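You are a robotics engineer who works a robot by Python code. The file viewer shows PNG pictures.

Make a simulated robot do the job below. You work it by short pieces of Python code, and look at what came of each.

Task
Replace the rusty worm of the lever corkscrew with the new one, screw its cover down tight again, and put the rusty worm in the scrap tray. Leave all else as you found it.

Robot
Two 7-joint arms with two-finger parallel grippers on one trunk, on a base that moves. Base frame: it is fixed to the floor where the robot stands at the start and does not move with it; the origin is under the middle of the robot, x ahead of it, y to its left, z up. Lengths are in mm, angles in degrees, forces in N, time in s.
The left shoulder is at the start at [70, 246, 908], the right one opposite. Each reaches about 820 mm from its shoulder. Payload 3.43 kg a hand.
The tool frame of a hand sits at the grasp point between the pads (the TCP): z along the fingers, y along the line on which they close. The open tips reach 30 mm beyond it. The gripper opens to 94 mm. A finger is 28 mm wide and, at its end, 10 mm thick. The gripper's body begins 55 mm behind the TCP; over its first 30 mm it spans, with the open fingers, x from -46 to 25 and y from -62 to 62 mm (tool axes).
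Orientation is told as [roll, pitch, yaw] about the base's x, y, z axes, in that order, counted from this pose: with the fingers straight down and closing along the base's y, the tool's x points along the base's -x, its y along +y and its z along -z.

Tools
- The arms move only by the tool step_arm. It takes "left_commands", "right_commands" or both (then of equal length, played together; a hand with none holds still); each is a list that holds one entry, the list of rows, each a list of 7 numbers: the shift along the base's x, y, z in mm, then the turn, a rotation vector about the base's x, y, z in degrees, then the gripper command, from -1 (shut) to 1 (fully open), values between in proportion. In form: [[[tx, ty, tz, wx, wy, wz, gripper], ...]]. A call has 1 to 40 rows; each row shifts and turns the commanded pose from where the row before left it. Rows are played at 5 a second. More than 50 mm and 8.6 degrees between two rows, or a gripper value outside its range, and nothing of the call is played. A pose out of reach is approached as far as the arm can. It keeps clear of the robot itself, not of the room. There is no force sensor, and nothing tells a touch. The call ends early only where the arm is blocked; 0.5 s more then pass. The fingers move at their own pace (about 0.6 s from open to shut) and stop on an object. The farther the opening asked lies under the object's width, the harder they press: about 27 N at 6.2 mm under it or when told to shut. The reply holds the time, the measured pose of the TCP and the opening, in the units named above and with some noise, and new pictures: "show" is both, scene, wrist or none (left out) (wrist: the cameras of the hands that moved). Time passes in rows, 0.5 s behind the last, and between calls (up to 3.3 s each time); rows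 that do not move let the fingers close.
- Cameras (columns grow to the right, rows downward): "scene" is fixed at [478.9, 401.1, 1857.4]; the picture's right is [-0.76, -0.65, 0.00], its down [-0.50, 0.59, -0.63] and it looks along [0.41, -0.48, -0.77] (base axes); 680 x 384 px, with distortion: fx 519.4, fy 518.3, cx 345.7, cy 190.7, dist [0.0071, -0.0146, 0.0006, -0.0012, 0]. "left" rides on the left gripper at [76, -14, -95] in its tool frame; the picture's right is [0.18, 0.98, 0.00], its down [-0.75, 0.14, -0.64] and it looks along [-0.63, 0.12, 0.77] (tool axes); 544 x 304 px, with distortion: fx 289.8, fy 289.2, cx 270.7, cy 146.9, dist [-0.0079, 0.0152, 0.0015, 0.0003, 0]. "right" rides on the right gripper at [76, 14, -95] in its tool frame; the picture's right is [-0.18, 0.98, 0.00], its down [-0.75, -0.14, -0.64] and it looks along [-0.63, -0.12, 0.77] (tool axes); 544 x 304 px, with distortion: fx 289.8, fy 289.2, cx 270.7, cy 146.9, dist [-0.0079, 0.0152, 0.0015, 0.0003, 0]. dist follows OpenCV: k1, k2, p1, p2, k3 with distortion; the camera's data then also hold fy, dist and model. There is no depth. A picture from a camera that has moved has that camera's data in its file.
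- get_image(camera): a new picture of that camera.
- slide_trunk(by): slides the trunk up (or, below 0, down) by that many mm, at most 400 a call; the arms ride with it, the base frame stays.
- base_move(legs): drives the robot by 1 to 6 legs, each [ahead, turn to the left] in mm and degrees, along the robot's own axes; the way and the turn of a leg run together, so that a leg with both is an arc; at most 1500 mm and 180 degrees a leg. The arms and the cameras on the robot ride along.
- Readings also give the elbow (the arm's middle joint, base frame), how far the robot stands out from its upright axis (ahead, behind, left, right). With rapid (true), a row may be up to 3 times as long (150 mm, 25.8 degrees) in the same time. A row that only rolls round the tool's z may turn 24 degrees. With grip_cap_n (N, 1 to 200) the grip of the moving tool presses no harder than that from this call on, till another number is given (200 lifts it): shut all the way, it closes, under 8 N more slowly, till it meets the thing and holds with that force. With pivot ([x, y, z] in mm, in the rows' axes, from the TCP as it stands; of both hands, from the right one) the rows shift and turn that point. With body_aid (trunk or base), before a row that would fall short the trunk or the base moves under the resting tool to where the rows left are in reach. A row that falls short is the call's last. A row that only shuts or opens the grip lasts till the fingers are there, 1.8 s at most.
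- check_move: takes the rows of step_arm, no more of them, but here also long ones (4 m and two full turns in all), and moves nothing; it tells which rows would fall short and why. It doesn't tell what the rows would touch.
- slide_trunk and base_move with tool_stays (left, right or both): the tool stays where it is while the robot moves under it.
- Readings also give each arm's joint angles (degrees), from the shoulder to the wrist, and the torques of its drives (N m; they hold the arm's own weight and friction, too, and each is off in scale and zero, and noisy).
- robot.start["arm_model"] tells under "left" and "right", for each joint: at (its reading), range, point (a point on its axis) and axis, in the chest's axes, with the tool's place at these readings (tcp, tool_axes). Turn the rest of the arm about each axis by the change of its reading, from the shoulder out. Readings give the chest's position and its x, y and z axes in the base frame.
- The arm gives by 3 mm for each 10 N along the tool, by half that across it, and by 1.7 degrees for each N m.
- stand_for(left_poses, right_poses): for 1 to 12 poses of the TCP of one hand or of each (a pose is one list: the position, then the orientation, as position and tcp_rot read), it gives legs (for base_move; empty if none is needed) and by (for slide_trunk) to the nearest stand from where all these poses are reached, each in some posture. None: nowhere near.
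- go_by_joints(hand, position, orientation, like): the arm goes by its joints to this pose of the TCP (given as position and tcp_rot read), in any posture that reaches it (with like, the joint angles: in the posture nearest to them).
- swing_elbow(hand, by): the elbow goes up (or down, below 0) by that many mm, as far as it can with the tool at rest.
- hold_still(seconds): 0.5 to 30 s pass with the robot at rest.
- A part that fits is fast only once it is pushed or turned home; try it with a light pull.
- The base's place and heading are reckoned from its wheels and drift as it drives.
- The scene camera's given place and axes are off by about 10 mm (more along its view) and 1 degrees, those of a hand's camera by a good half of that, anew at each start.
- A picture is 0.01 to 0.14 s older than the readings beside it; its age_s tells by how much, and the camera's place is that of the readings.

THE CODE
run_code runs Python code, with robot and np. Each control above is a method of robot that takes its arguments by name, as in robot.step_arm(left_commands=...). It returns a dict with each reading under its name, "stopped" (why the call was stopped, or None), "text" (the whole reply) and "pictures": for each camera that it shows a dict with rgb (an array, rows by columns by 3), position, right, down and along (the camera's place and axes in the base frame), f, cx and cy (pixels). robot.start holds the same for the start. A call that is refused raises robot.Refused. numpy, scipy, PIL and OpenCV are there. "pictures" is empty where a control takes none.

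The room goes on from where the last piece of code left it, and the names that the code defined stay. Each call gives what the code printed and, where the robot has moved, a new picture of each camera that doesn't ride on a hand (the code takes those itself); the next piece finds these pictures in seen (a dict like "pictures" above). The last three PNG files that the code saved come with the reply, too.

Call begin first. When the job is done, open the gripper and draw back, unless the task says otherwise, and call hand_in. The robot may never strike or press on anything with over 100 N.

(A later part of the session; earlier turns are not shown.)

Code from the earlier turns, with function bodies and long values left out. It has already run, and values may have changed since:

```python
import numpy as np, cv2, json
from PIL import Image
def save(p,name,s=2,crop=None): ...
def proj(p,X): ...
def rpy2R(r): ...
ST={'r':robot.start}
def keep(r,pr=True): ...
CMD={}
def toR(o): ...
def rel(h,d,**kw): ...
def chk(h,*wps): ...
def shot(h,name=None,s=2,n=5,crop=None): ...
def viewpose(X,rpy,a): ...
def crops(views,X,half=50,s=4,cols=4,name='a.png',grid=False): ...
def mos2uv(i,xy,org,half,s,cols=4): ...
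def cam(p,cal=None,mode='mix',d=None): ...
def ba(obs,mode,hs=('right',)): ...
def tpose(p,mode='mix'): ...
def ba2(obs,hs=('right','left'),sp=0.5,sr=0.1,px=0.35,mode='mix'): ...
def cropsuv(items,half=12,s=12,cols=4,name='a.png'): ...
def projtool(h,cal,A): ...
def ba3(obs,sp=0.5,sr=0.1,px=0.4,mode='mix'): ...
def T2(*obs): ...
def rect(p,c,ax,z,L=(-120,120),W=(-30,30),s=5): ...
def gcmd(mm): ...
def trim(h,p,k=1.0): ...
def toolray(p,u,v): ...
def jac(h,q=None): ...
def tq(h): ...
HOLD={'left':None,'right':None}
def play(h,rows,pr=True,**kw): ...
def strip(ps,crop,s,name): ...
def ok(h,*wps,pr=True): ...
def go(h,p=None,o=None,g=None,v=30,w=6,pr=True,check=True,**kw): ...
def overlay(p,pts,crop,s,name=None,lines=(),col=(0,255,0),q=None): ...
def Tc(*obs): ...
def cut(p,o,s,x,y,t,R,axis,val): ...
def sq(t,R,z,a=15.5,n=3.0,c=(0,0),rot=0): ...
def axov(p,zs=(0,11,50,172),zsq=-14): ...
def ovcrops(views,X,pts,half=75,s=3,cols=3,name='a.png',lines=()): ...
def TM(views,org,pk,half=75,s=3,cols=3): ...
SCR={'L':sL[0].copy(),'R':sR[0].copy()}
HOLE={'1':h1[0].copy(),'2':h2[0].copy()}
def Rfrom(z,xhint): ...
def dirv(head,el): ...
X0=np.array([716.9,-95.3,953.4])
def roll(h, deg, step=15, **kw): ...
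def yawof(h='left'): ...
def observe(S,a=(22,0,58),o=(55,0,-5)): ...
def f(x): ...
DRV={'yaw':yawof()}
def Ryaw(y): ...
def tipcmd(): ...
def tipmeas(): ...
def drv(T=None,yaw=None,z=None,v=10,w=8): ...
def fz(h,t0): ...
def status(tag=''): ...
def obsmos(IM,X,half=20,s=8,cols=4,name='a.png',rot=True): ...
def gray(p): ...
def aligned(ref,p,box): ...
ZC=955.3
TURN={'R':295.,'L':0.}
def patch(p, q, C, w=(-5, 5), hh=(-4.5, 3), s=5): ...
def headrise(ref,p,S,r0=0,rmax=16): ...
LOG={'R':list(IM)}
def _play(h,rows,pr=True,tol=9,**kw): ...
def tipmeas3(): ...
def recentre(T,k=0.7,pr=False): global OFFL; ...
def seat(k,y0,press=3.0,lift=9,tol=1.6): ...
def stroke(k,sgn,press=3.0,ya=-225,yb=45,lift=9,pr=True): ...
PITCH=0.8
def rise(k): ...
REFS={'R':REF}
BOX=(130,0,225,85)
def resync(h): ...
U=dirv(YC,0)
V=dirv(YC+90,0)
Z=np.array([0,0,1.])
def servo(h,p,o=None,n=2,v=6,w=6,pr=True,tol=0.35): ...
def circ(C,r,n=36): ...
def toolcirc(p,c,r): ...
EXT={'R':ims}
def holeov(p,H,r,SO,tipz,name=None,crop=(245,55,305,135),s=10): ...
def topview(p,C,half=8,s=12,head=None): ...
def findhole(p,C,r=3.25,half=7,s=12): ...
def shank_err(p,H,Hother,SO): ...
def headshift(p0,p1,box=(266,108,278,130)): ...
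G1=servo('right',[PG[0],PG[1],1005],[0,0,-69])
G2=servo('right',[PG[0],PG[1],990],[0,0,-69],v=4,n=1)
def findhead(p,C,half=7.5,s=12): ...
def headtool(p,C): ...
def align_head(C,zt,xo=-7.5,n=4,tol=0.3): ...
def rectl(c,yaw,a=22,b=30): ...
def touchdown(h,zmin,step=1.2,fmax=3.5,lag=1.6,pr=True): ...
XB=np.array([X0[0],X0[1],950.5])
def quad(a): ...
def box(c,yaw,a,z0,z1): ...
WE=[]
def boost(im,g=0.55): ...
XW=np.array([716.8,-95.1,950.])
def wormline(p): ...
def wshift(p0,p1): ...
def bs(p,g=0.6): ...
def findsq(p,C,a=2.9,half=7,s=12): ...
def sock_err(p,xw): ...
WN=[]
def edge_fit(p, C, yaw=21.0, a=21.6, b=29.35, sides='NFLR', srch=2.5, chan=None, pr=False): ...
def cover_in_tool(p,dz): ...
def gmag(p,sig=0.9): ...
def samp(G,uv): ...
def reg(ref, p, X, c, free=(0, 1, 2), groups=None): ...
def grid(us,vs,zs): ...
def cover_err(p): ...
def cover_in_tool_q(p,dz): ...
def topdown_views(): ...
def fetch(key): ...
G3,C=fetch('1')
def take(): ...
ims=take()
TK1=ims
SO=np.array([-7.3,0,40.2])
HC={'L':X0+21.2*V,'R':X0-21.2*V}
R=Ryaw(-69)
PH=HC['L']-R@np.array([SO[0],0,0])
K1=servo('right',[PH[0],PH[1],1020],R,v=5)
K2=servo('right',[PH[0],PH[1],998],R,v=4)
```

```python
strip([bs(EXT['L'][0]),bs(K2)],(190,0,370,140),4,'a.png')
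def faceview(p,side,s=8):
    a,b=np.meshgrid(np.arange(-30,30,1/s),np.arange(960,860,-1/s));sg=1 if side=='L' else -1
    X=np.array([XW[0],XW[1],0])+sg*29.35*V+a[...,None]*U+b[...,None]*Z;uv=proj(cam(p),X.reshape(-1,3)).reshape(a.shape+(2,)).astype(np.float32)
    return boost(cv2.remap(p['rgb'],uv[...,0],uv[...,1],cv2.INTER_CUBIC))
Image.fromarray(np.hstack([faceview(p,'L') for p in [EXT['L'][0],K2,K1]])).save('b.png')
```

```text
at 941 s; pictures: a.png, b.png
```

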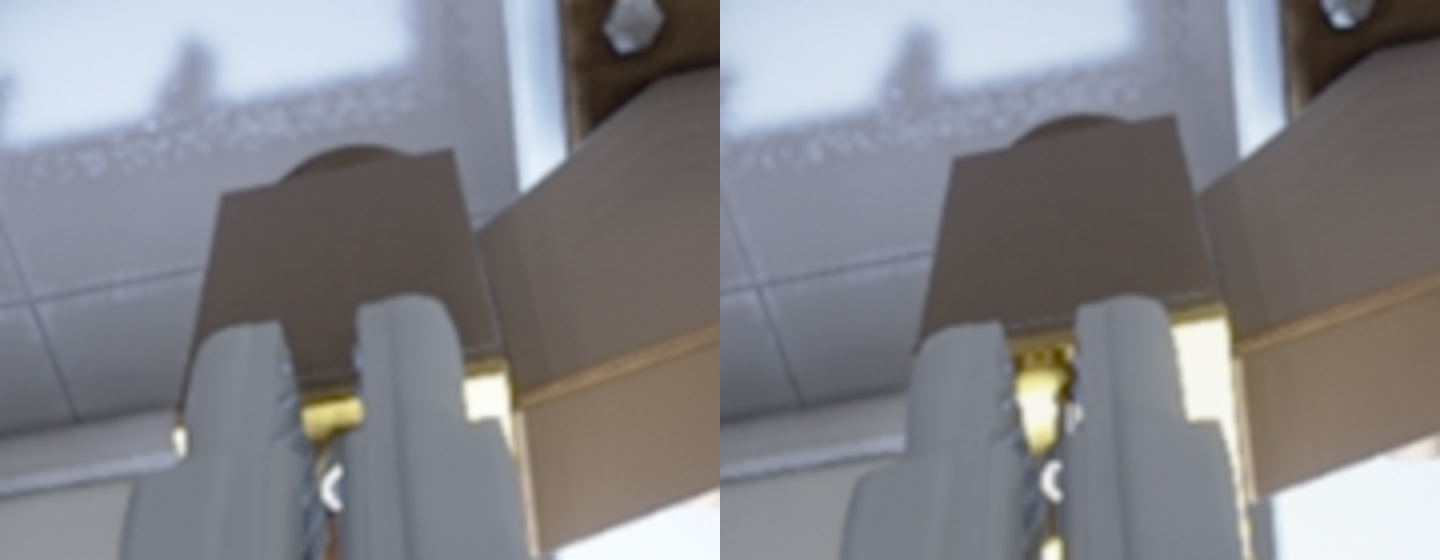

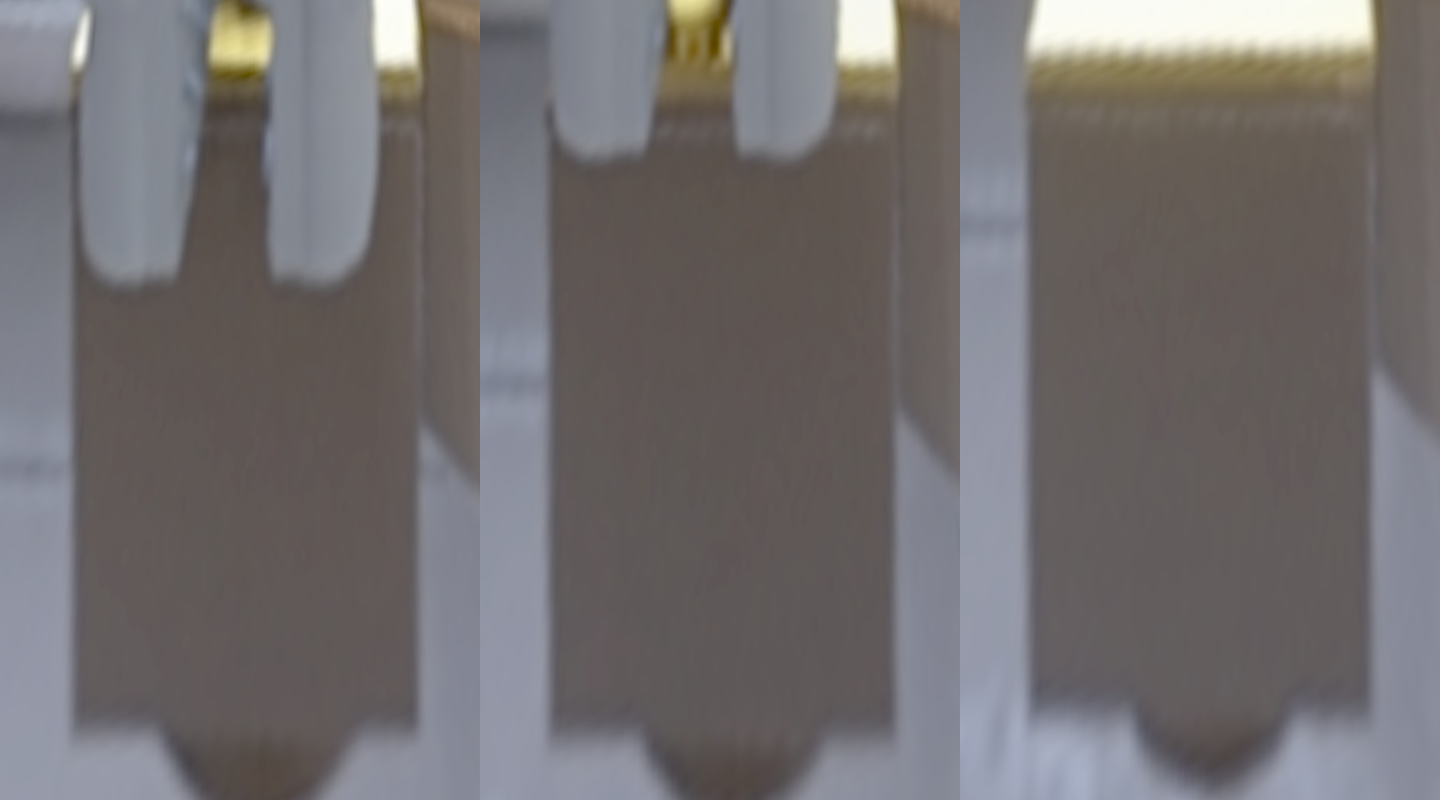

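```python
ZB=869.3
def facepts(side):
    sg=1 if side=='L' else -1;v=[sg*29.35]
    Xs=[grid(np.arange(-25,-18,.3),v,np.arange(875,900,1.5)),grid(np.arange(18,25,.3),v,np.arange(875,900,1.5)),np.vstack([grid(np.arange(-20,-14,1.),v,np.arange(ZB-9,ZB+9,.6)),grid(np.arange(16,20,1.),v,np.arange(ZB-9,ZB+9,.6))])]
    n_=np.cumsum([0]+[len(x) for x in Xs]);return np.vstack(Xs),[np.arange(n_[i],n_[i+1]) for i in range(3)]
FP={k:facepts(k) for k in 'LR'}
def toolpt(p,a): t,R=tpose(p);return t+R@np.array(a,float)
REFH={'L':[(EXT['L'][0],toolpt(EXT['L'][0],[-7.6,0,30])),(EXT['L'][1],toolpt(EXT['L'][1],[-7.6,0,30])),(G1,toolpt(G1,[-7.55,.18,44])),(G2,toolpt(G2,[-8.35,.89,28.8]))]}
def hole_now(p,side,pr=False):
    hs=[]
    for ref,h in REFH[side]:
        x,c=reg(ref,p,FP[side][0],XW,(0,1),FP[side][1]);hs.append(h+x[0]*U+x[1]*V)
        if pr: print(round((hs[-1]-XW)@U,2),round((hs[-1]-XW)@V,2),round(c,2),end=' | ')
    if pr: print()
    return np.mean(hs,0)
for p in [K1,K2]:
    h=hole_now(p,'L',True);e=h-toolpt(p,SO);print(e@U,e@V)
```

```text
0.29 21.52 0.98 | 0.34 21.43 0.98 | 0.02 20.85 0.98 | -0.0 20.94 0.98 | 
-0.05778270523193607 -0.06777454196303026
0.74 22.35 0.99 | 0.79 22.25 0.99 | 0.45 21.73 0.99 | 0.43 21.78 0.99 | 
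1.2979873376758426 0.7282369456530836
at 941 s; pictures: none, as the robot has not moved
```

```python
def insert_screw(side,SO,zend,n=22):
    p0=shot('right',n=4);p=p0;t0=tq('right');log=[p]
    for i in range(n):
        e=hole_now(p,side)-toolpt(p,SO);eu,ev=e@U,e@V;z=tpose(p)[0][2];ztip=z-SO[2];F=fz('right',t0);hs=headshift(p0,p)
        print('cmd %.1f z %.1f tip %.1f F %.1f e %.2f %.2f'%(CMD['right'][0][2],z,ztip,F,eu,ev),hs)
        if F>3.5 or (abs(hs[1])>1.0 and hs[2]>0.8) or z<zend: break
        good=max(abs(eu),abs(ev))<(0.45 if ztip>952.5 else 0.33)
        dz=-1.3 if (good or ztip>956.5 or ztip<949) else 0
        k=0.65
        rel('right',k*eu*U+k*ev*V+dz*Z,pr=False);p=shot('right',n=4);log.append(p)
    return log
log=insert_screw('L',SO,986.6)
strip([bs(p) for p in log[-7:]],(252,70,287,135),6,'a.png')
```

```text
cmd 998.0 z 997.8 tip 957.6 F -0.0 e 1.30 0.72 (0.0, 0.0, 1.0)
cmd 996.7 z 996.4 tip 956.2 F 1.4 e 0.04 0.48 (0.0, 0.0, 1.0)
cmd 996.7 z 996.3 tip 956.1 F -0.2 e 0.56 0.63 (0.0, 0.0, 1.0)
cmd 996.7 z 996.4 tip 956.2 F 1.5 e -0.27 0.35 (0.0, 0.0, 1.0)
cmd 995.4 z 995.7 tip 955.5 F 1.7 e -0.46 0.02 (0.0, 0.0, 1.0)
cmd 995.4 z 995.3 tip 955.1 F 1.2 e -0.55 -0.04 (0.0, 0.20000000000000018, 0.99)
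cmd 995.4 z 994.7 tip 954.5 F 1.0 e 0.21 0.44 (0.0, 0.0, 0.99)
cmd 994.1 z 994.4 tip 954.2 F 1.6 e 0.32 -0.88 (0.0, 0.20000000000000018, 0.92)
cmd 994.1 z 994.0 tip 953.8 F 0.4 e -0.02 -0.01 (0.0, 0.20000000000000018, 0.96)
cmd 992.8 z 992.4 tip 952.2 F 1.8 e -0.16 0.06 (0.0, 0.20000000000000018, 0.93)
cmd 991.5 z 990.8 tip 950.6 F 1.4 e 0.31 0.11 (0.0, 0.20000000000000018, 0.87)
cmd 990.2 z 989.3 tip 949.1 F 1.3 e 0.07 0.19 (0.0, 0.0, 0.87)
cmd 988.9 z 988.6 tip 948.4 F 2.8 e 0.45 -0.08 (-0.20000000000000018, -0.7999999999999998, 0.84)
cmd 987.6 z 987.9 tip 947.7 F 0.3 e 0.18 -0.43 (-0.3999999999999999, -1.4, 0.63)
cmd 986.3 z 987.8 tip 947.6 F 6.1 e 0.19 -0.41 (-0.3999999999999999, -1.4, 0.63)
at 948 s; pictures: scene, a.png
```

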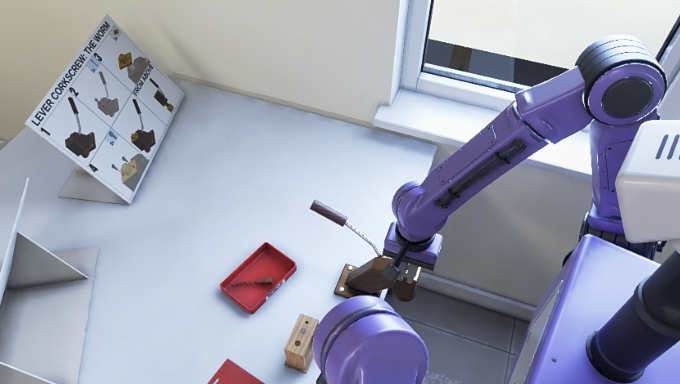

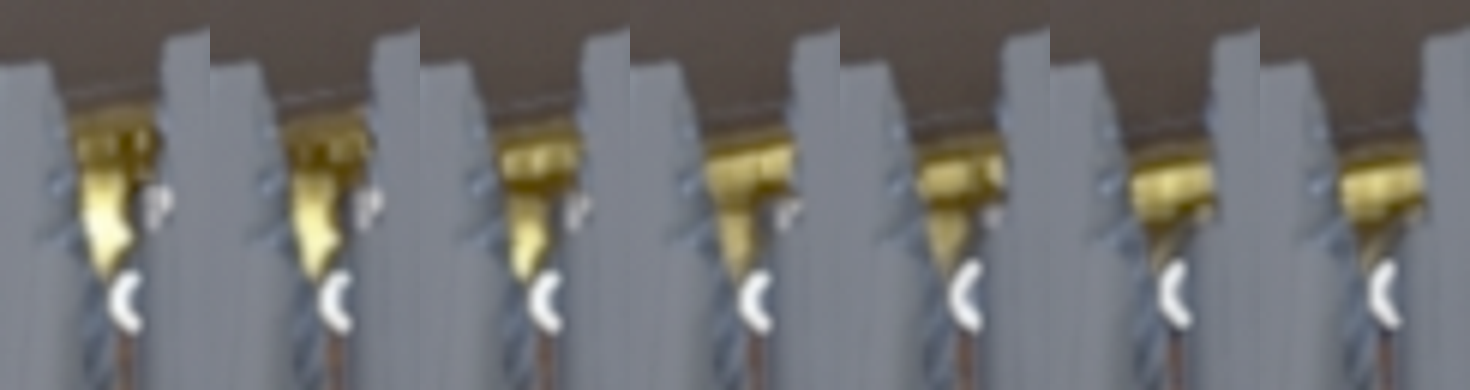

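```python
rel('right',[0,0,1.2],pr=False);HOLD['right']=None
play('right',[[0,0,0,0,0,0,gcmd(18)]]*2)
a=shot('right');resync('right')
rel('right',[0,0,17],v=3);b=shot('right')
C=np.array([*HC['L'][:2],961.])
for p in [a,b,G1,G2]:
    hh=findhead(p,C)[0];h=hole_now(p,'L');print('head rel. hole if its top is at 961:',round((hh-h)@U,2),round((hh-h)@V,2))
strip([a,G2,b,G1],(245,60,305,150),6,'a.png')
```

```text
right cmd [707.52 -67.29 987.5 ] [  0.   0. -69.] err [-0.02 -0.41 -1.5 ] [0.09 0.04 0.1 ] op 18.1 q [162.6, 3.2, 25.4, 130.1, -6.0, -42.4, 127.3] elb [552.8, -227.8, 1428.4]
right cmd [ 707.1   -68.73 1003.  ] [  0.01   0.1  -68.97] err [0.4  1.03 2.  ] [0.09 0.05 0.07] op 18.1 q [165.2, 4.5, 25.8, 129.8, -4.1, -46.2, 127.7] elb [541.8, -234.9, 1432.3]
head rel. hole if its top is at 961: -0.12 0.31
head rel. hole if its top is at 961: -0.2 -0.2
head rel. hole if its top is at 961: -0.17 -0.31
head rel. hole if its top is at 961: -0.2 -0.24
at 951 s; pictures: scene, a.png
```

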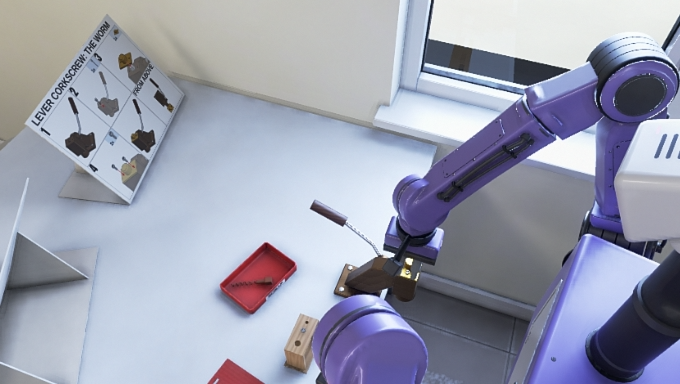

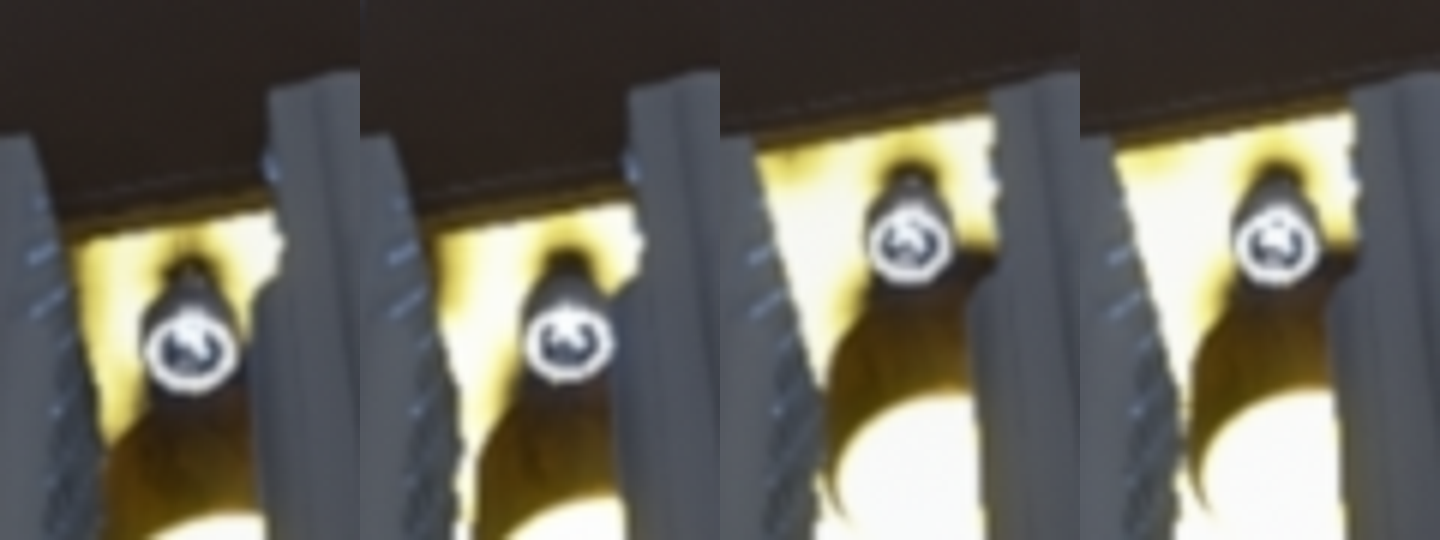

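```python
rel('right',[0,0,40],v=10)
go('right',[760,10,1045],[0,0,20],v=20,w=8)
G3,C=fetch('2')
ims=take();TK2=ims
strip(ims+[TK1[-1]],(252,70,287,135),6,'a.png')
```

```text
right cmd [ 707.1   -68.73 1043.  ] [  0.01   0.1  -68.97] err [0.9  0.23 1.5 ] [ 0.13 -0.05  0.07] op 18.1 q [169.8, 8.8, 27.3, 128.3, -1.9, -55.5, 131.1] elb [520.8, -261.4, 1435.0]
right cmd [ 760.   10. 1045.] [ 0.  0. 20.] err [1.  1.3 2.8] [-0.22  0.03 -0.1 ] op 18.1 q [141.6, 17.0, 49.2, 107.8, -23.1, -74.7, 71.7] elb [639.7, -271.9, 1369.2]
right at [808.28 116.28 926.1 ] err [-1.25  0.02  1.1 ] [0.45 0.04 0.21] op 18.1
head in tool [-7.17 -0.72 42.26] 71 z 926.1
head in tool [-7.3   0.68 32.54] 77 z 916.39
head in tool [-7.59 -0.01 31.67] 76 z 915.51
head in tool [-7.59 -0.01 31.67] 80 z 915.51
head in tool [-7.43  0.34 26.22] 82 z 910.07
head in tool [-7.28  0.   25.92] 88 z 909.77
F 0.2397532635510537
right cmd [809.42 115.89 908.95] [  0.   0. 111.] err [ 1.18 -1.09  0.85] [ 0.45 -0.04  0.2 ] op 8.0 q [102.6, 4.6, 64.7, 79.7, -48.7, -81.5, -9.0] elb [722.9, -190.9, 1209.7]
8.0 [809.63 115.53 909.82]
0.2 (0.0, 0.0, 0.99) 8.0
0.0 (0.0, 0.0, 0.98) 8.0
-1.0 (0.0, 0.0, 0.94) 8.0
-1.1 (0.0, 0.20000000000000018, 0.88) 8.0
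-1.1 (0.0, 0.40000000000000036, 0.75) 8.0
at 972 s; pictures: scene, a.png
```

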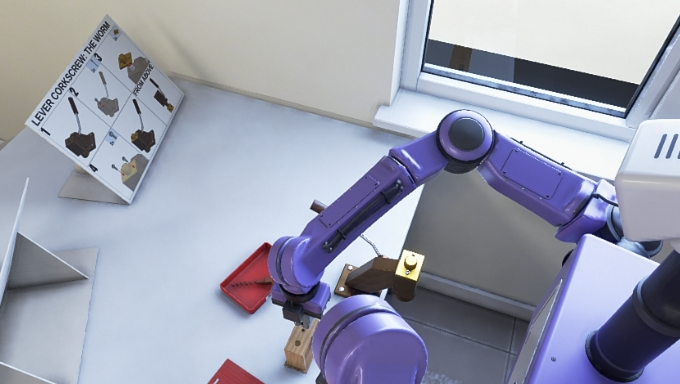

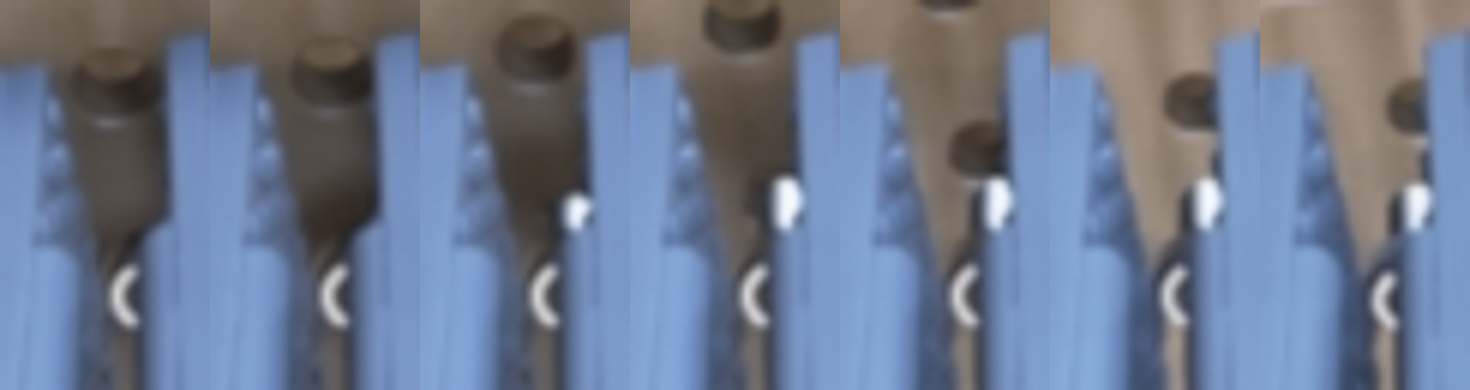

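```python
SO=np.array([-7.1,0,40.5])
rel('right',[0,0,100],v=15)
R=Ryaw(111);PH=HC['R']-R@np.array([SO[0],0,0]);print(PH)
go('right',[PH[0],PH[1],1040],R,v=15,w=6)
K0=servo('right',[PH[0]+8*V[0],PH[1]+8*V[1],1021],R,v=5,n=1)
K1=servo('right',[PH[0],PH[1],1021],R,v=5,n=1)
K2=servo('right',[PH[0],PH[1],999],R,v=4)
Image.fromarray(np.hstack([faceview(p,'R',5) for p in [WE[0],WN[0],K0,K2]])).save('a.png')
Image.fromarray(np.hstack([boost(topview(p,HC['R'],12,20)[0],.8) for p in [K0,K1,K2]])).save('b.png')
```

```text
right cmd [ 809.42  115.89 1038.95] [  0.   0. 111.] err [-0.72  0.11  2.15] [0.5  0.09 0.1 ] op 8.0 q [115.1, 6.5, 71.0, 79.3, -33.0, -95.9, -6.1] elb [703.3, -200.7, 1272.6]
[ 727.04 -121.72  953.4 ]
right cmd [ 727.04 -121.72 1040.  ] [  0.   0. 111.] err [ 1.66 -1.38  1.1 ] [0.63 0.03 0.1 ] op 8.0 q [129.7, 57.0, 62.8, 130.1, -39.3, -98.7, -4.4] elb [623.9, -446.3, 1264.2]
right at [ 724.4  -114.19 1020.78] err [ 0.23  0.06 -0.22] [0.41 0.04 0.24] op 8.0
right at [ 727.27 -121.7  1021.65] err [0.23 0.02 0.65] [ 0.03  0.37 -0.25] op 8.0
right at [ 726.56 -122.6   998.58] err [-0.48 -0.88 -0.42] [-0.03 -0.22  0.21] op 8.0
at 983 s; pictures: scene, a.png, b.png
```

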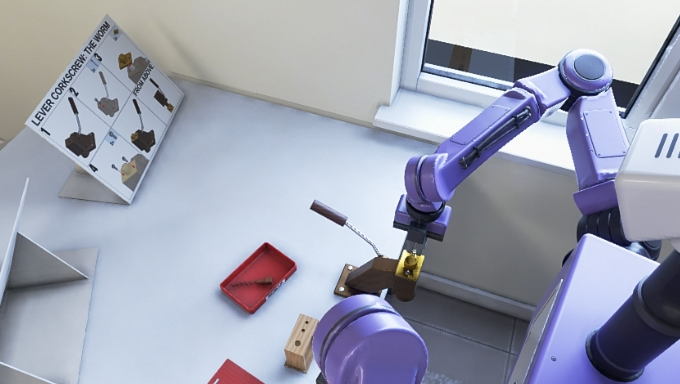

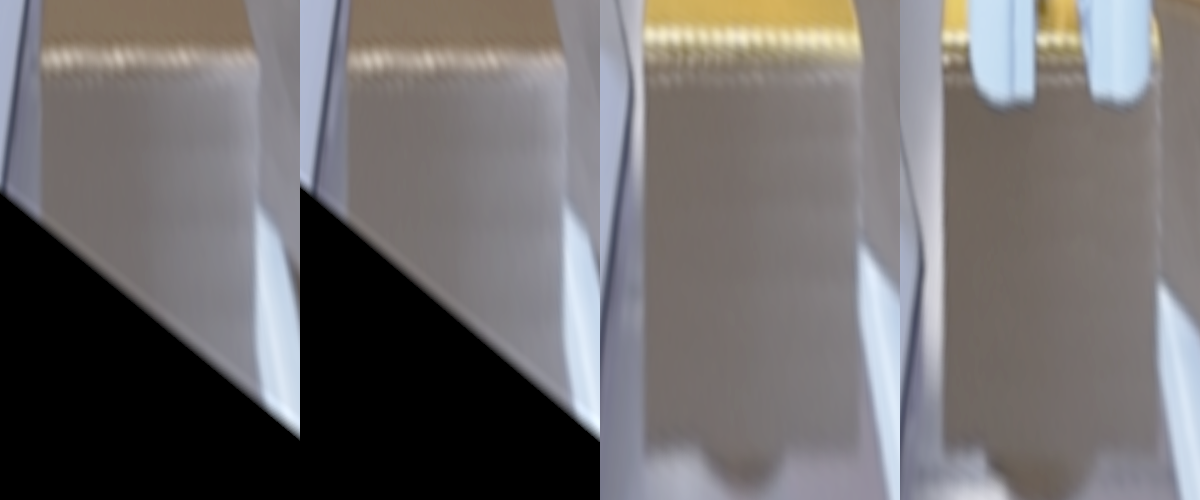

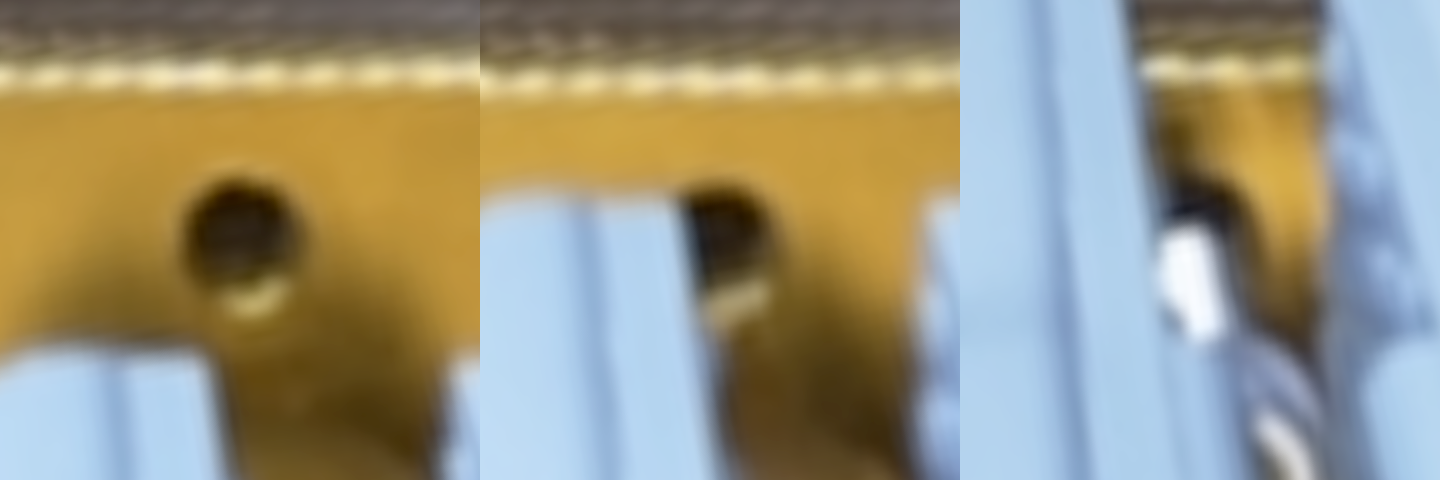

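```python
REFH['R']=[(K0,HC['R']+0.4*U+0.2*V),(EXT['R'][0],toolpt(EXT['R'][0],[-7.0,0,38]))]
for p in [K1,K2]:
    h=hole_now(p,'R',True);e=h-toolpt(p,SO);print(e@U,e@V)
log=insert_screw('R',SO,986.9,n=26)
strip([bs(p,.8) for p in log[-7:]],(252,70,287,135),6,'a.png')
```

```text
0.12 -21.0 0.97 | -0.11 -21.71 0.8 | 
-0.03554487605184224 0.022139262441572688
-0.1 -21.97 0.79 | -0.19 -22.38 0.94 | 
0.4878493645944667 -0.02052827812406246
cmd 999.0 z 998.6 tip 958.1 F -0.0 e 0.49 -0.02 (0.0, 0.0, 1.0)
cmd 997.7 z 997.1 tip 956.6 F 0.7 e 0.08 -0.23 (0.0, 0.0, 1.0)
cmd 996.4 z 996.2 tip 955.7 F 0.8 e -0.49 1.21 (0.0, 0.0, 0.97)
cmd 996.4 z 995.8 tip 955.3 F 0.9 e -0.46 -0.22 (0.0, 0.0, 0.99)
cmd 996.4 z 995.3 tip 954.8 F -0.9 e 0.34 -0.17 (0.0, 0.0, 0.99)
cmd 995.1 z 994.9 tip 954.4 F 1.2 e 0.39 0.19 (0.0, 0.0, 0.99)
cmd 993.8 z 993.3 tip 952.8 F 0.3 e -0.60 -0.26 (0.0, 0.0, 0.99)
cmd 993.8 z 993.1 tip 952.6 F -0.3 e -0.18 -0.03 (0.0, 0.0, 0.99)
cmd 992.5 z 991.6 tip 951.1 F 1.1 e -0.18 -0.09 (0.0, 0.0, 0.97)
cmd 991.2 z 991.0 tip 950.5 F 0.9 e 0.47 0.42 (0.0, 0.0, 0.96)
cmd 991.2 z 990.8 tip 950.3 F 0.5 e -0.50 0.19 (0.0, 0.0, 0.96)
cmd 991.2 z 990.7 tip 950.2 F 0.8 e -0.42 -0.40 (0.0, 0.0, 0.98)
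cmd 991.2 z 990.6 tip 950.1 F 0.1 e -0.41 -0.42 (0.0, 0.0, 0.98)
cmd 991.2 z 989.7 tip 949.2 F -0.5 e 0.26 -0.48 (0.0, 0.0, 0.98)
cmd 991.2 z 989.7 tip 949.2 F -0.1 e 0.31 -0.41 (0.0, 0.0, 0.97)
cmd 991.2 z 989.7 tip 949.2 F 0.2 e 0.24 -0.41 (0.0, 0.0, 0.98)
cmd 991.2 z 989.7 tip 949.2 F 0.3 e 0.22 -0.39 (0.0, 0.0, 0.97)
cmd 991.2 z 989.9 tip 949.4 F 0.9 e -0.15 0.32 (0.0, 0.0, 0.93)
cmd 989.9 z 989.1 tip 948.6 F 1.1 e -0.32 0.63 (0.0, 0.0, 0.94)
cmd 988.6 z 988.9 tip 948.4 F 0.7 e 0.23 0.36 (0.0, 0.0, 0.95)
cmd 987.3 z 987.5 tip 947.0 F 3.4 e -0.15 0.48 (0.0, -0.6000000000000001, 0.92)
cmd 986.0 z 987.0 tip 946.5 F 8.5 e -0.20 0.29 (0.0, -0.6000000000000001, 0.91)
at 994 s; pictures: scene, a.png
```

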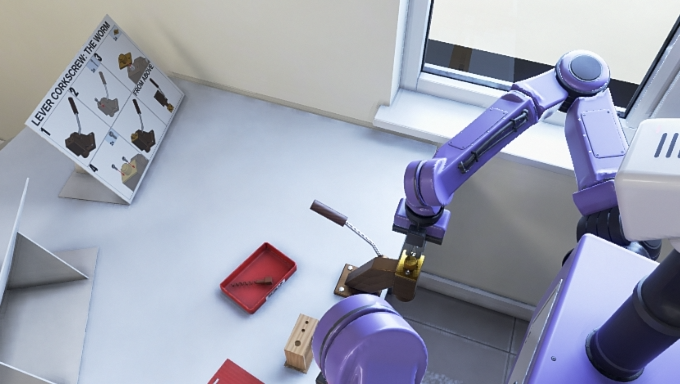

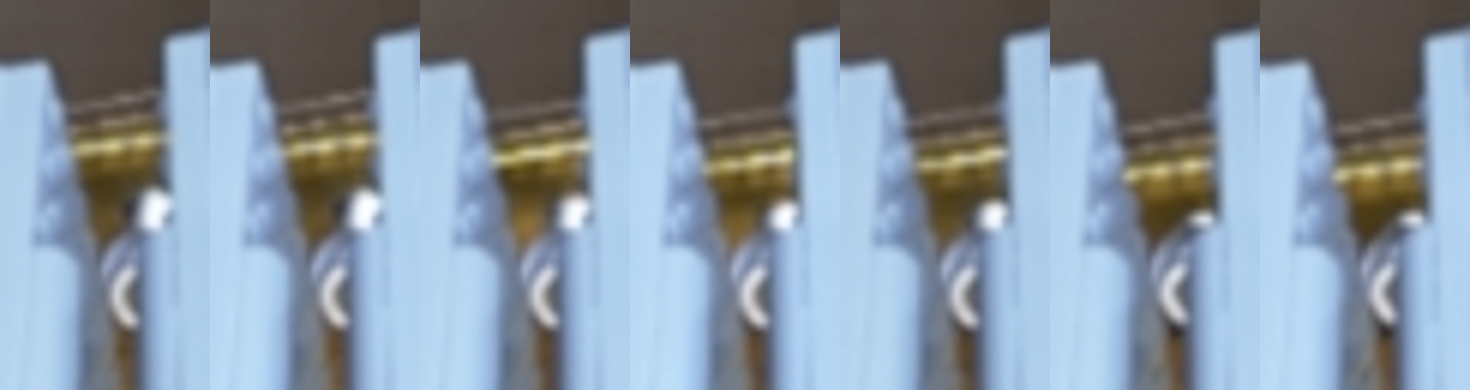

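```python
rel('right',[0,0,1.5],pr=False);HOLD['right']=None
play('right',[[0,0,0,0,0,0,gcmd(18)]]*2)
resync('right')
rel('right',[0,0,20],v=3);b=shot('right')
go('right',g=gcmd(70),pr=False)
WSV=[]
for o,a in [([0,0,111],[0,0,62]),([0,0,21],[0,0,62])]:
    p,R=viewpose(XB,o,a);WSV.append(servo('right',p,R,w=8,n=1))
go('right',[720,-150,1040],[30,0,5],v=15)
go('right',g=-1,pr=False)
R=rpy2R([55,0,-10]);go('right',np.array(SCR['L'])+[0,0,4]-R@np.array([22,0,100.]),R,v=15)
a=servo('right',tpose(REFS['L'])[0],tpose(REFS['L'])[1],v=8)
org=ovcrops(WSV,X0,[[*SCR['L'][:2],961],[*SCR['R'][:2],961]],half=60,s=5,cols=2)
strip([REFS['L'],LOG['L'][-1],a],(205,5,285,115),6,'b.png')
```

```text
right cmd [ 726.47 -121.75  987.5 ] [  0.   0. 111.] err [-1.97 -0.85  0.9 ] [-0.08 -0.35  0.3 ] op 17.7 q [123.1, 56.4, 59.7, 132.2, -50.9, -91.9, -4.1] elb [636.0, -438.7, 1249.8]
right cmd [ 725.54 -122.51 1007.39] [ -0.28   0.19 111.19] err [1.26 0.61 0.21] [ 0.04 -0.12  0.01] op 17.7 q [126.0, 56.5, 60.4, 131.9, -46.8, -94.0, -4.1] elb [630.6, -439.7, 1255.0]
right at [ 717.01  -95.78 1012.37] err [ 0.11 -0.48 -0.13] [-0.02  0.19 -0.38] op 70.3
right at [ 716.68  -95.39 1013.37] err [-0.22 -0.09  0.87] [ 0.04 -0.07 -0.03] op 70.3
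right cmd [ 720. -150. 1040.] [30.  0.  5.] err [-1.5 -0.8 -2. ] [ 0.3   0.03 -0.3 ] op 70.3 q [150.6, 84.9, 37.3, 136.3, -40.0, -80.2, 74.0] elb [529.5, -515.9, 1185.8]
right cmd [ 716.6  -159.78 1017.32] [ 55.   0. -10.] err [-0.5   0.48  1.58] [ 0.12  0.08 -0.3 ] op 0.0 q [143.6, 119.6, 36.4, 142.5, -52.8, -73.5, 69.1] elb [425.9, -511.8, 1042.5]
right at [ 722.12 -137.2  1003.53] err [ 0.06 -0.39  0.69] [-0.04 -0.36 -0.12] op 0.0
at 1011 s; pictures: scene, a.png, b.png
```

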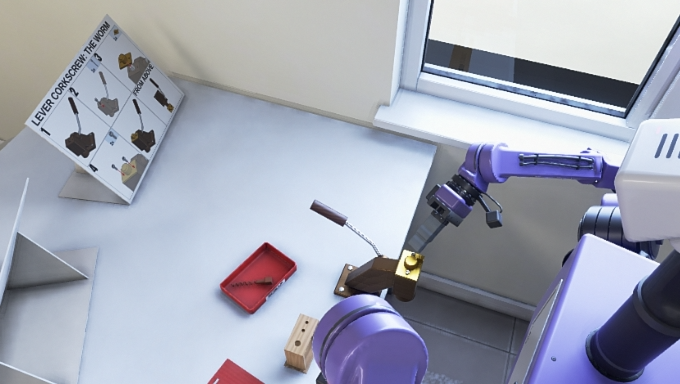

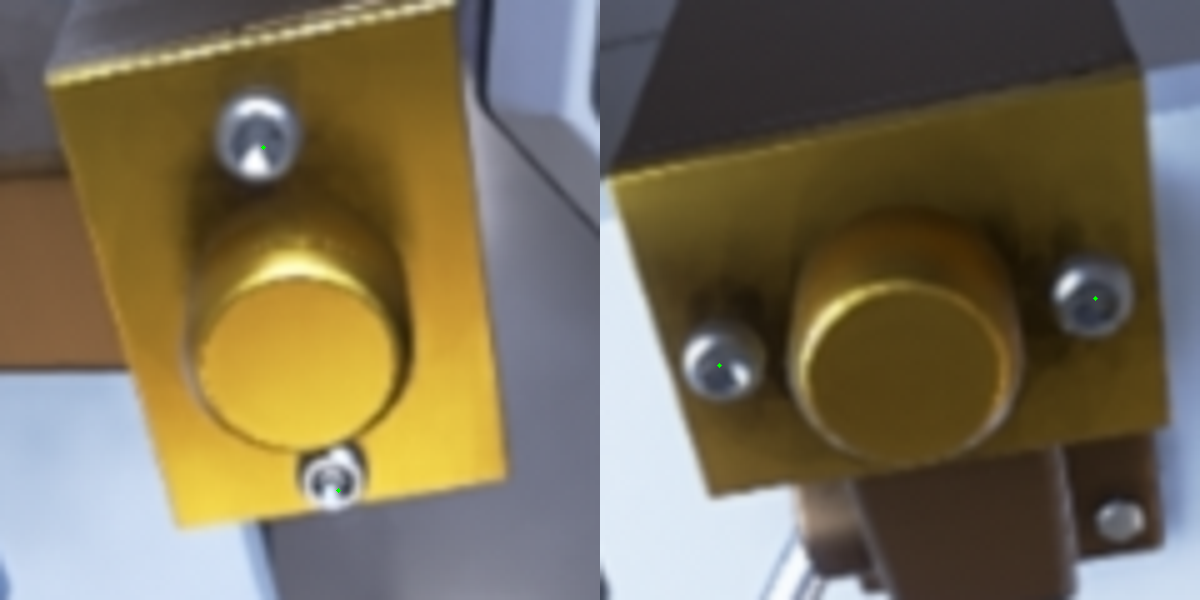

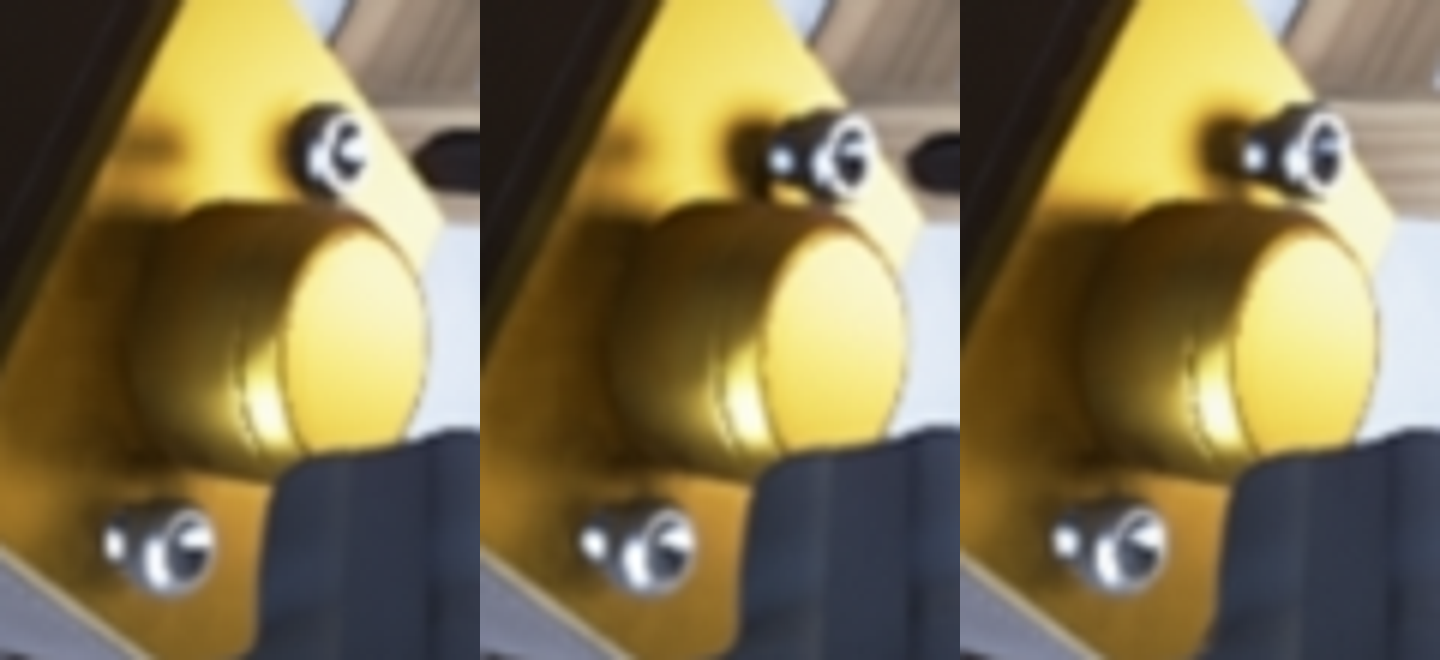

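```python
resync('left');OFFL=np.zeros(3)
go('left',[660,120,1220],[0,0,30],v=25)
S=SCR['L'];REF=REFS['L']
go('left',[S[0],S[1],1185],[0,0,45],v=20);DRV['yaw']=45
drv([S[0],S[1],985],45);recentre([S[0],S[1],975],0.8,True);recentre([S[0],S[1],968],0.6,True)
p=aligned(REF,shot('right',n=5),BOX);print(p['shift'],headrise(REF,p,S))
LOG['L2']=[p]
obsmos([LOG['L'][-1],p],S+[0,0,6],half=24,s=9,cols=2)
```

```text
left cmd [ 660.  120. 1220.] [ 0.  0. 30.] err [-2.1  1.1  2. ] [-0.17 -0.1  -0.1 ] op 30.2 q [144.1, 33.9, 77.4, 108.9, -3.8, -115.6, 130.1] elb [481.7, 402.8, 1362.4]
left cmd [ 709.16  -75.29 1185.  ] [ 0.  0. 45.] err [ 0.14 -0.91  2.2 ] [-0.28  0.   -0.4 ] op 30.2 q [139.1, -5.0, 76.9, 77.8, -5.2, -105.3, 143.4] elb [557.1, 220.8, 1371.3]
   e [-0.68 -1.27  1.21] OFFL [-0.54 -1.02  0.97]
   e [ 0.02 -0.66 -0.16] OFFL [-0.53 -1.42  0.87]
[-1.82 -0.08] (3.0, -0.1, 0.94)
at 1019 s; pictures: scene, a.png
```

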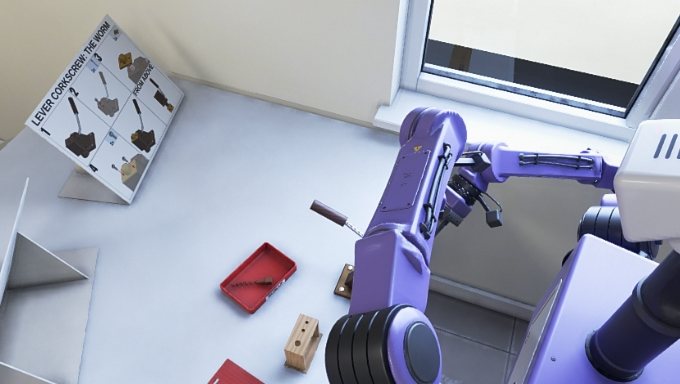

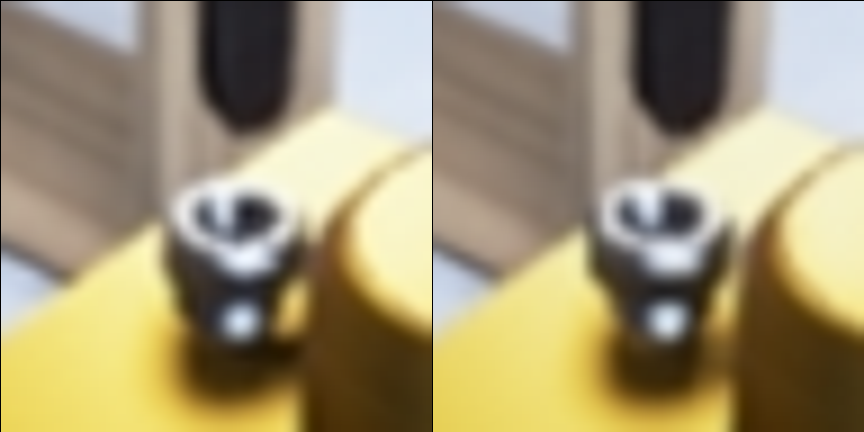

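```python
last=3.0
for i in range(6):
    TURN['L']=min(last,3.0)/PITCH*360
    p=aligned(REF,stroke('L',-1,press=4),BOX);LOG['L2'].append(p);h=headrise(REF,p,S);print('  rise',h)
    if h[2]<0.6 or h[0]>last+0.3: break
    last=h[0]
    if last<0.95: break
obsmos(LOG['L2'],S+[0,0,6],half=20,s=8,cols=4)
```

```text
L turn 1080.0 start [ 0.58  1.76 -0.05] end [0.17 0.5  0.  ] t7 -0.01 OFFL [ 0.48 -1.39  1.37]
  rise (2.2, -0.1, 0.94)
L turn 720.0 start [ 0.67  1.17 -0.14] end [-0.07  0.2  -0.68] t7 -0.08 OFFL [ 0.05 -0.75  1.51]
  rise (1.8, -0.1, 0.93)
L turn 540.0 start [ 0.06  0.33 -0.46] end [ 0.3   0.63 -0.33] t7 -0.06 OFFL [ 0.09 -0.78  2.27]
  rise (1.2, -0.1, 0.93)
L turn 269.9999999999999 start [-0.19 -0.15 -0.09] end [ 0.4   0.77 -0.02] t7 -0.08 OFFL [-0.2  -0.22  2.49]
  rise (0.5, -0.1, 0.94)
at 1089 s; pictures: scene, a.png
```

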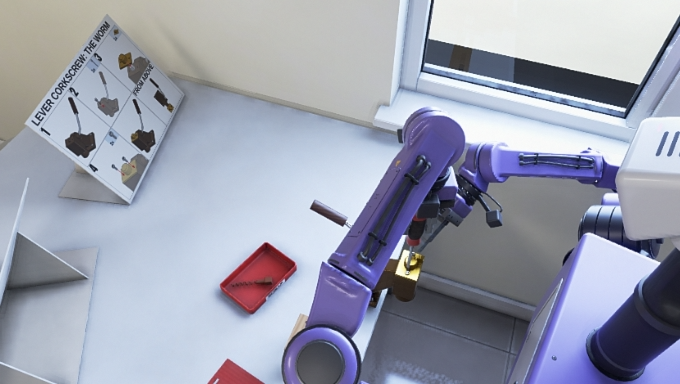

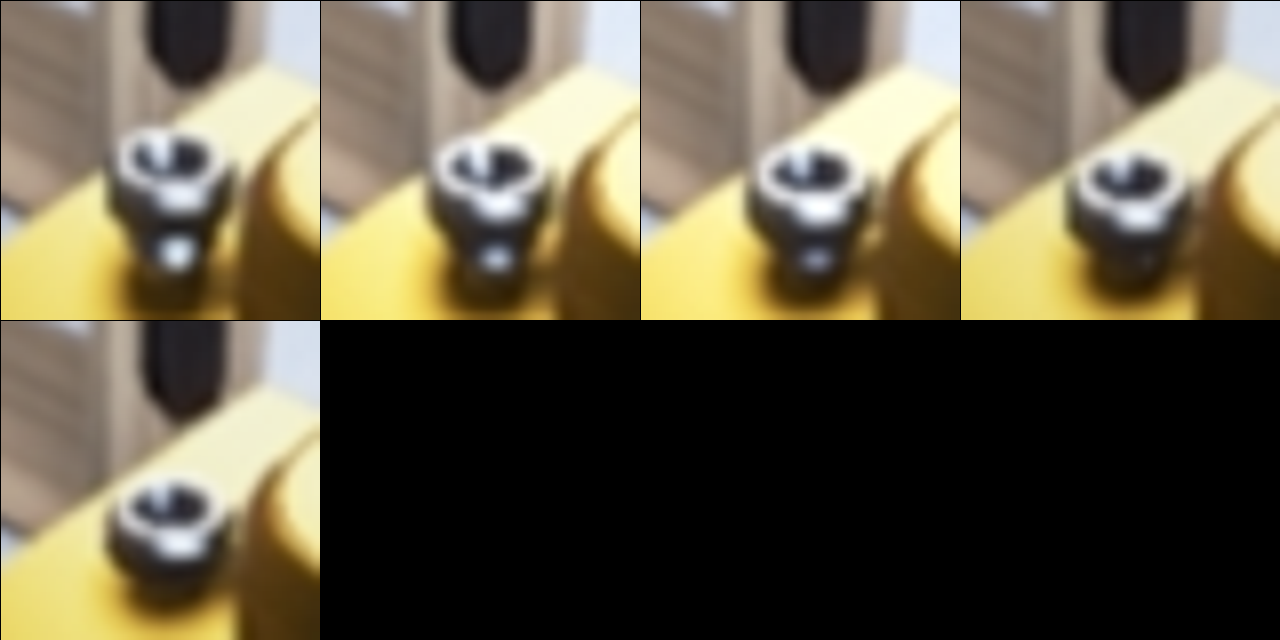

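```python
import inspect
drv(z=985,v=6)
S=SCR['R'];print(S, tipcmd())
s=servo('right',*tpose(REFS['R']))
REF=REFS['R'];BOX=(150,0,245,75)
q=aligned(REF,s,BOX);print(q['shift'],headrise(REF,q,np.array([S[0],S[1],S[2]]) if len(S)>2 else np.array([S[0],S[1],ZC])))
save(s,'a.png',2)
```

```text
[ 724.65 -115.5   956.27] [709.16 -75.29 985.  ]
right at [ 742.33 -163.85  995.08] err [-0.6   0.41  1.22] [-0.27  0.07 -0.1 ] op 0.0
[-0.65 -0.19] (2.8, 0.0, 0.95)
at 1093 s; pictures: scene, a.png
```

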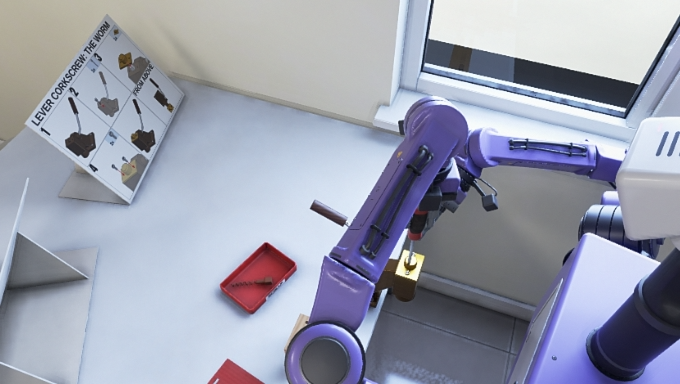

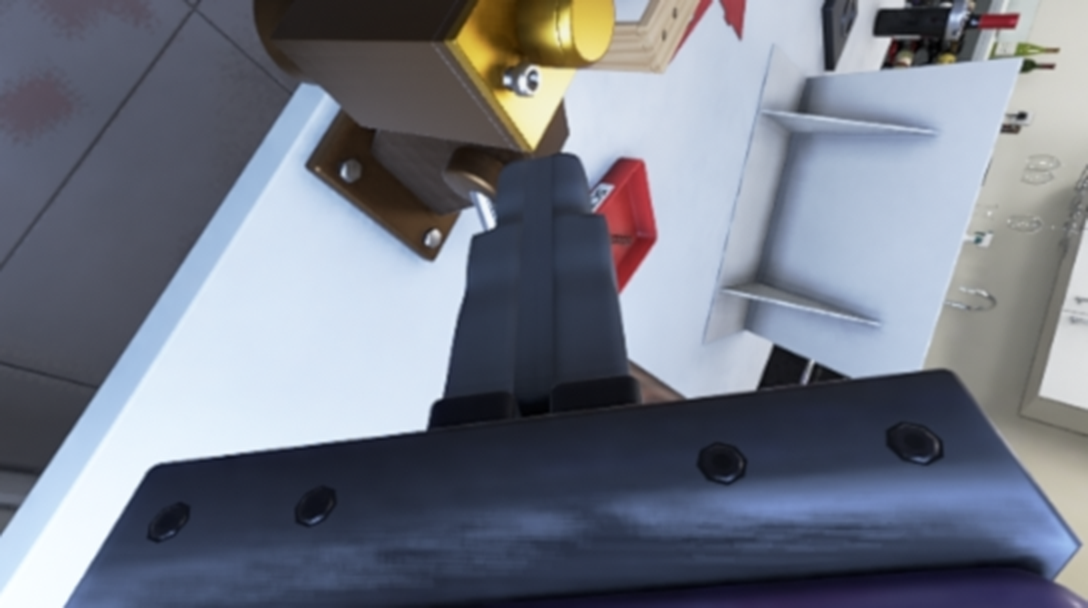

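```python
TURN['R']=1350
drv([S[0],S[1],985],45,v=6,w=8.5)
e=recentre([S[0],S[1],975],0.7,pr=True)
e=recentre([S[0],S[1],ZC+3+6],0.7,pr=True)
s=shot('right',n=4);q=aligned(REF,s,BOX);print(headrise(REF,q,S))
obsmos([REF,q],S+[0,0,5],half=24,cols=2)
status()
```

```text
e [ 1.09 -0.41  0.66] OFFL [ 0.57 -0.51  2.95]
   e [-0.88 -0.34 -0.18] OFFL [-0.05 -0.75  2.82]
(3.1, -0.1, 0.93)
 yaw 45 (0.3) cmdz 964.30 measz 965.81 rawz 965.7 dxy [1.3  0.06] tq [10.85  9.35  5.35 -9.62 -0.04  0.08 -0.09] Fz -10.4 op 30.2
at 1102 s; pictures: scene, a.png
```

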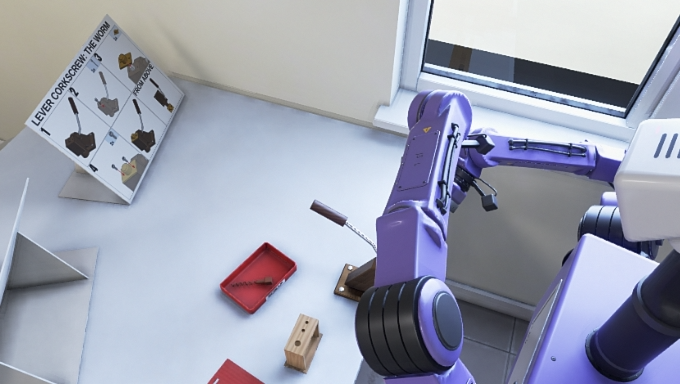

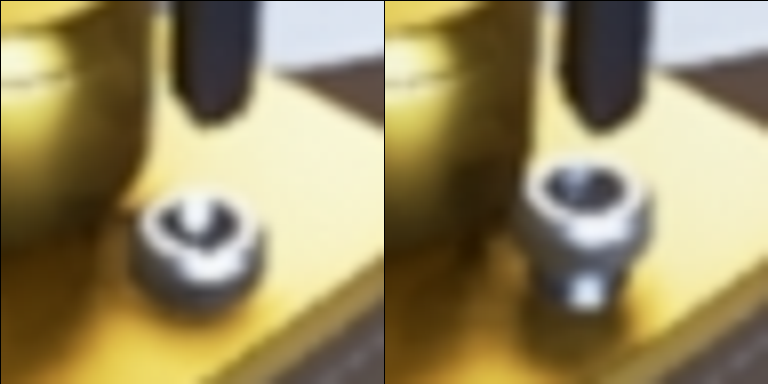

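```python
IM=[REF,q]
for i in range(2):
    s=stroke('R',-1,press=4)
    q=aligned(REF,s,BOX);hr=headrise(REF,q,S);print('head',hr);IM.append(q)
obsmos(IM,S+[0,0,5],half=24,cols=4,s=6)
```

```text
!! STOP/ERR None [-0.03  0.2   9.18] [-0.28 -0.    0.5 ]
time_s: 1113.1
left_position: [724.4, -113.2, 1136.0]
left_tcp_rot: [0.2, 0.2, 135.5]
left_opening: 30.2
left_joint angles: [101.8, -13.5, 107.1, 72.6, -32.1, -135.7, -94.6]
left_joint torques: [10.27, 2.98, 5.6, -0.65, -0.09, -0.01, -0.04]
left_elbow: [634.7, 195.7, 1222.6]
right_position: [742.6, -163.4, 994.2]
right_tcp_rot: [54.6, -0.1, -5.0]
right_opening: 0.0
right_joint angles: [149.7, 112.0, 26.4, 133.5, -47.9, -70.8, 57.9]
right_joint torques: [5.62, -8.74, 6.74, 4.05, 0.52, 0.68, 0.04]
right_elbow: [463.2, -520.5, 1062.6]
left joints allow a turn about the tool's z of: [100.0, -180.0]
trunk travel left (down, up): [-739.0, 101.0]
robot x, y, heading: [326.8, -12.7, 9.9]
stands out: [455.0, 272.0, 311.0, 597.0]
chest position: [328.0, -13.4, 1157.9]
chest axes: [[0.985, 0.1726, 0.0005], [-0.1726, 0.985, 0.0004], [-0.0004, -0.0005, 1.0]]
Traceback (most recent call last):
  File "code62", line 24, in stroke
    drv(z=ZC+rise(k)-press,yaw=y1,w=8); b=tipmeas3()-[S[0],S[1],ZC+rise(k)]; t7=tq('left')[6]
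    ~~~^^^^^^^^^^^^^^^^^^^^^^^^^^^^^^^
  File "code56", line 16, in drv
    return play('left',rows,pr=False)
  File "code33", line 5, in play
    r=_play(h,rows,pr=pr,**kw)
  File "code61", line 15, in _play
    raise RuntimeError('move fell short')
RuntimeError: move fell short
at 1113 s; pictures: scene
```

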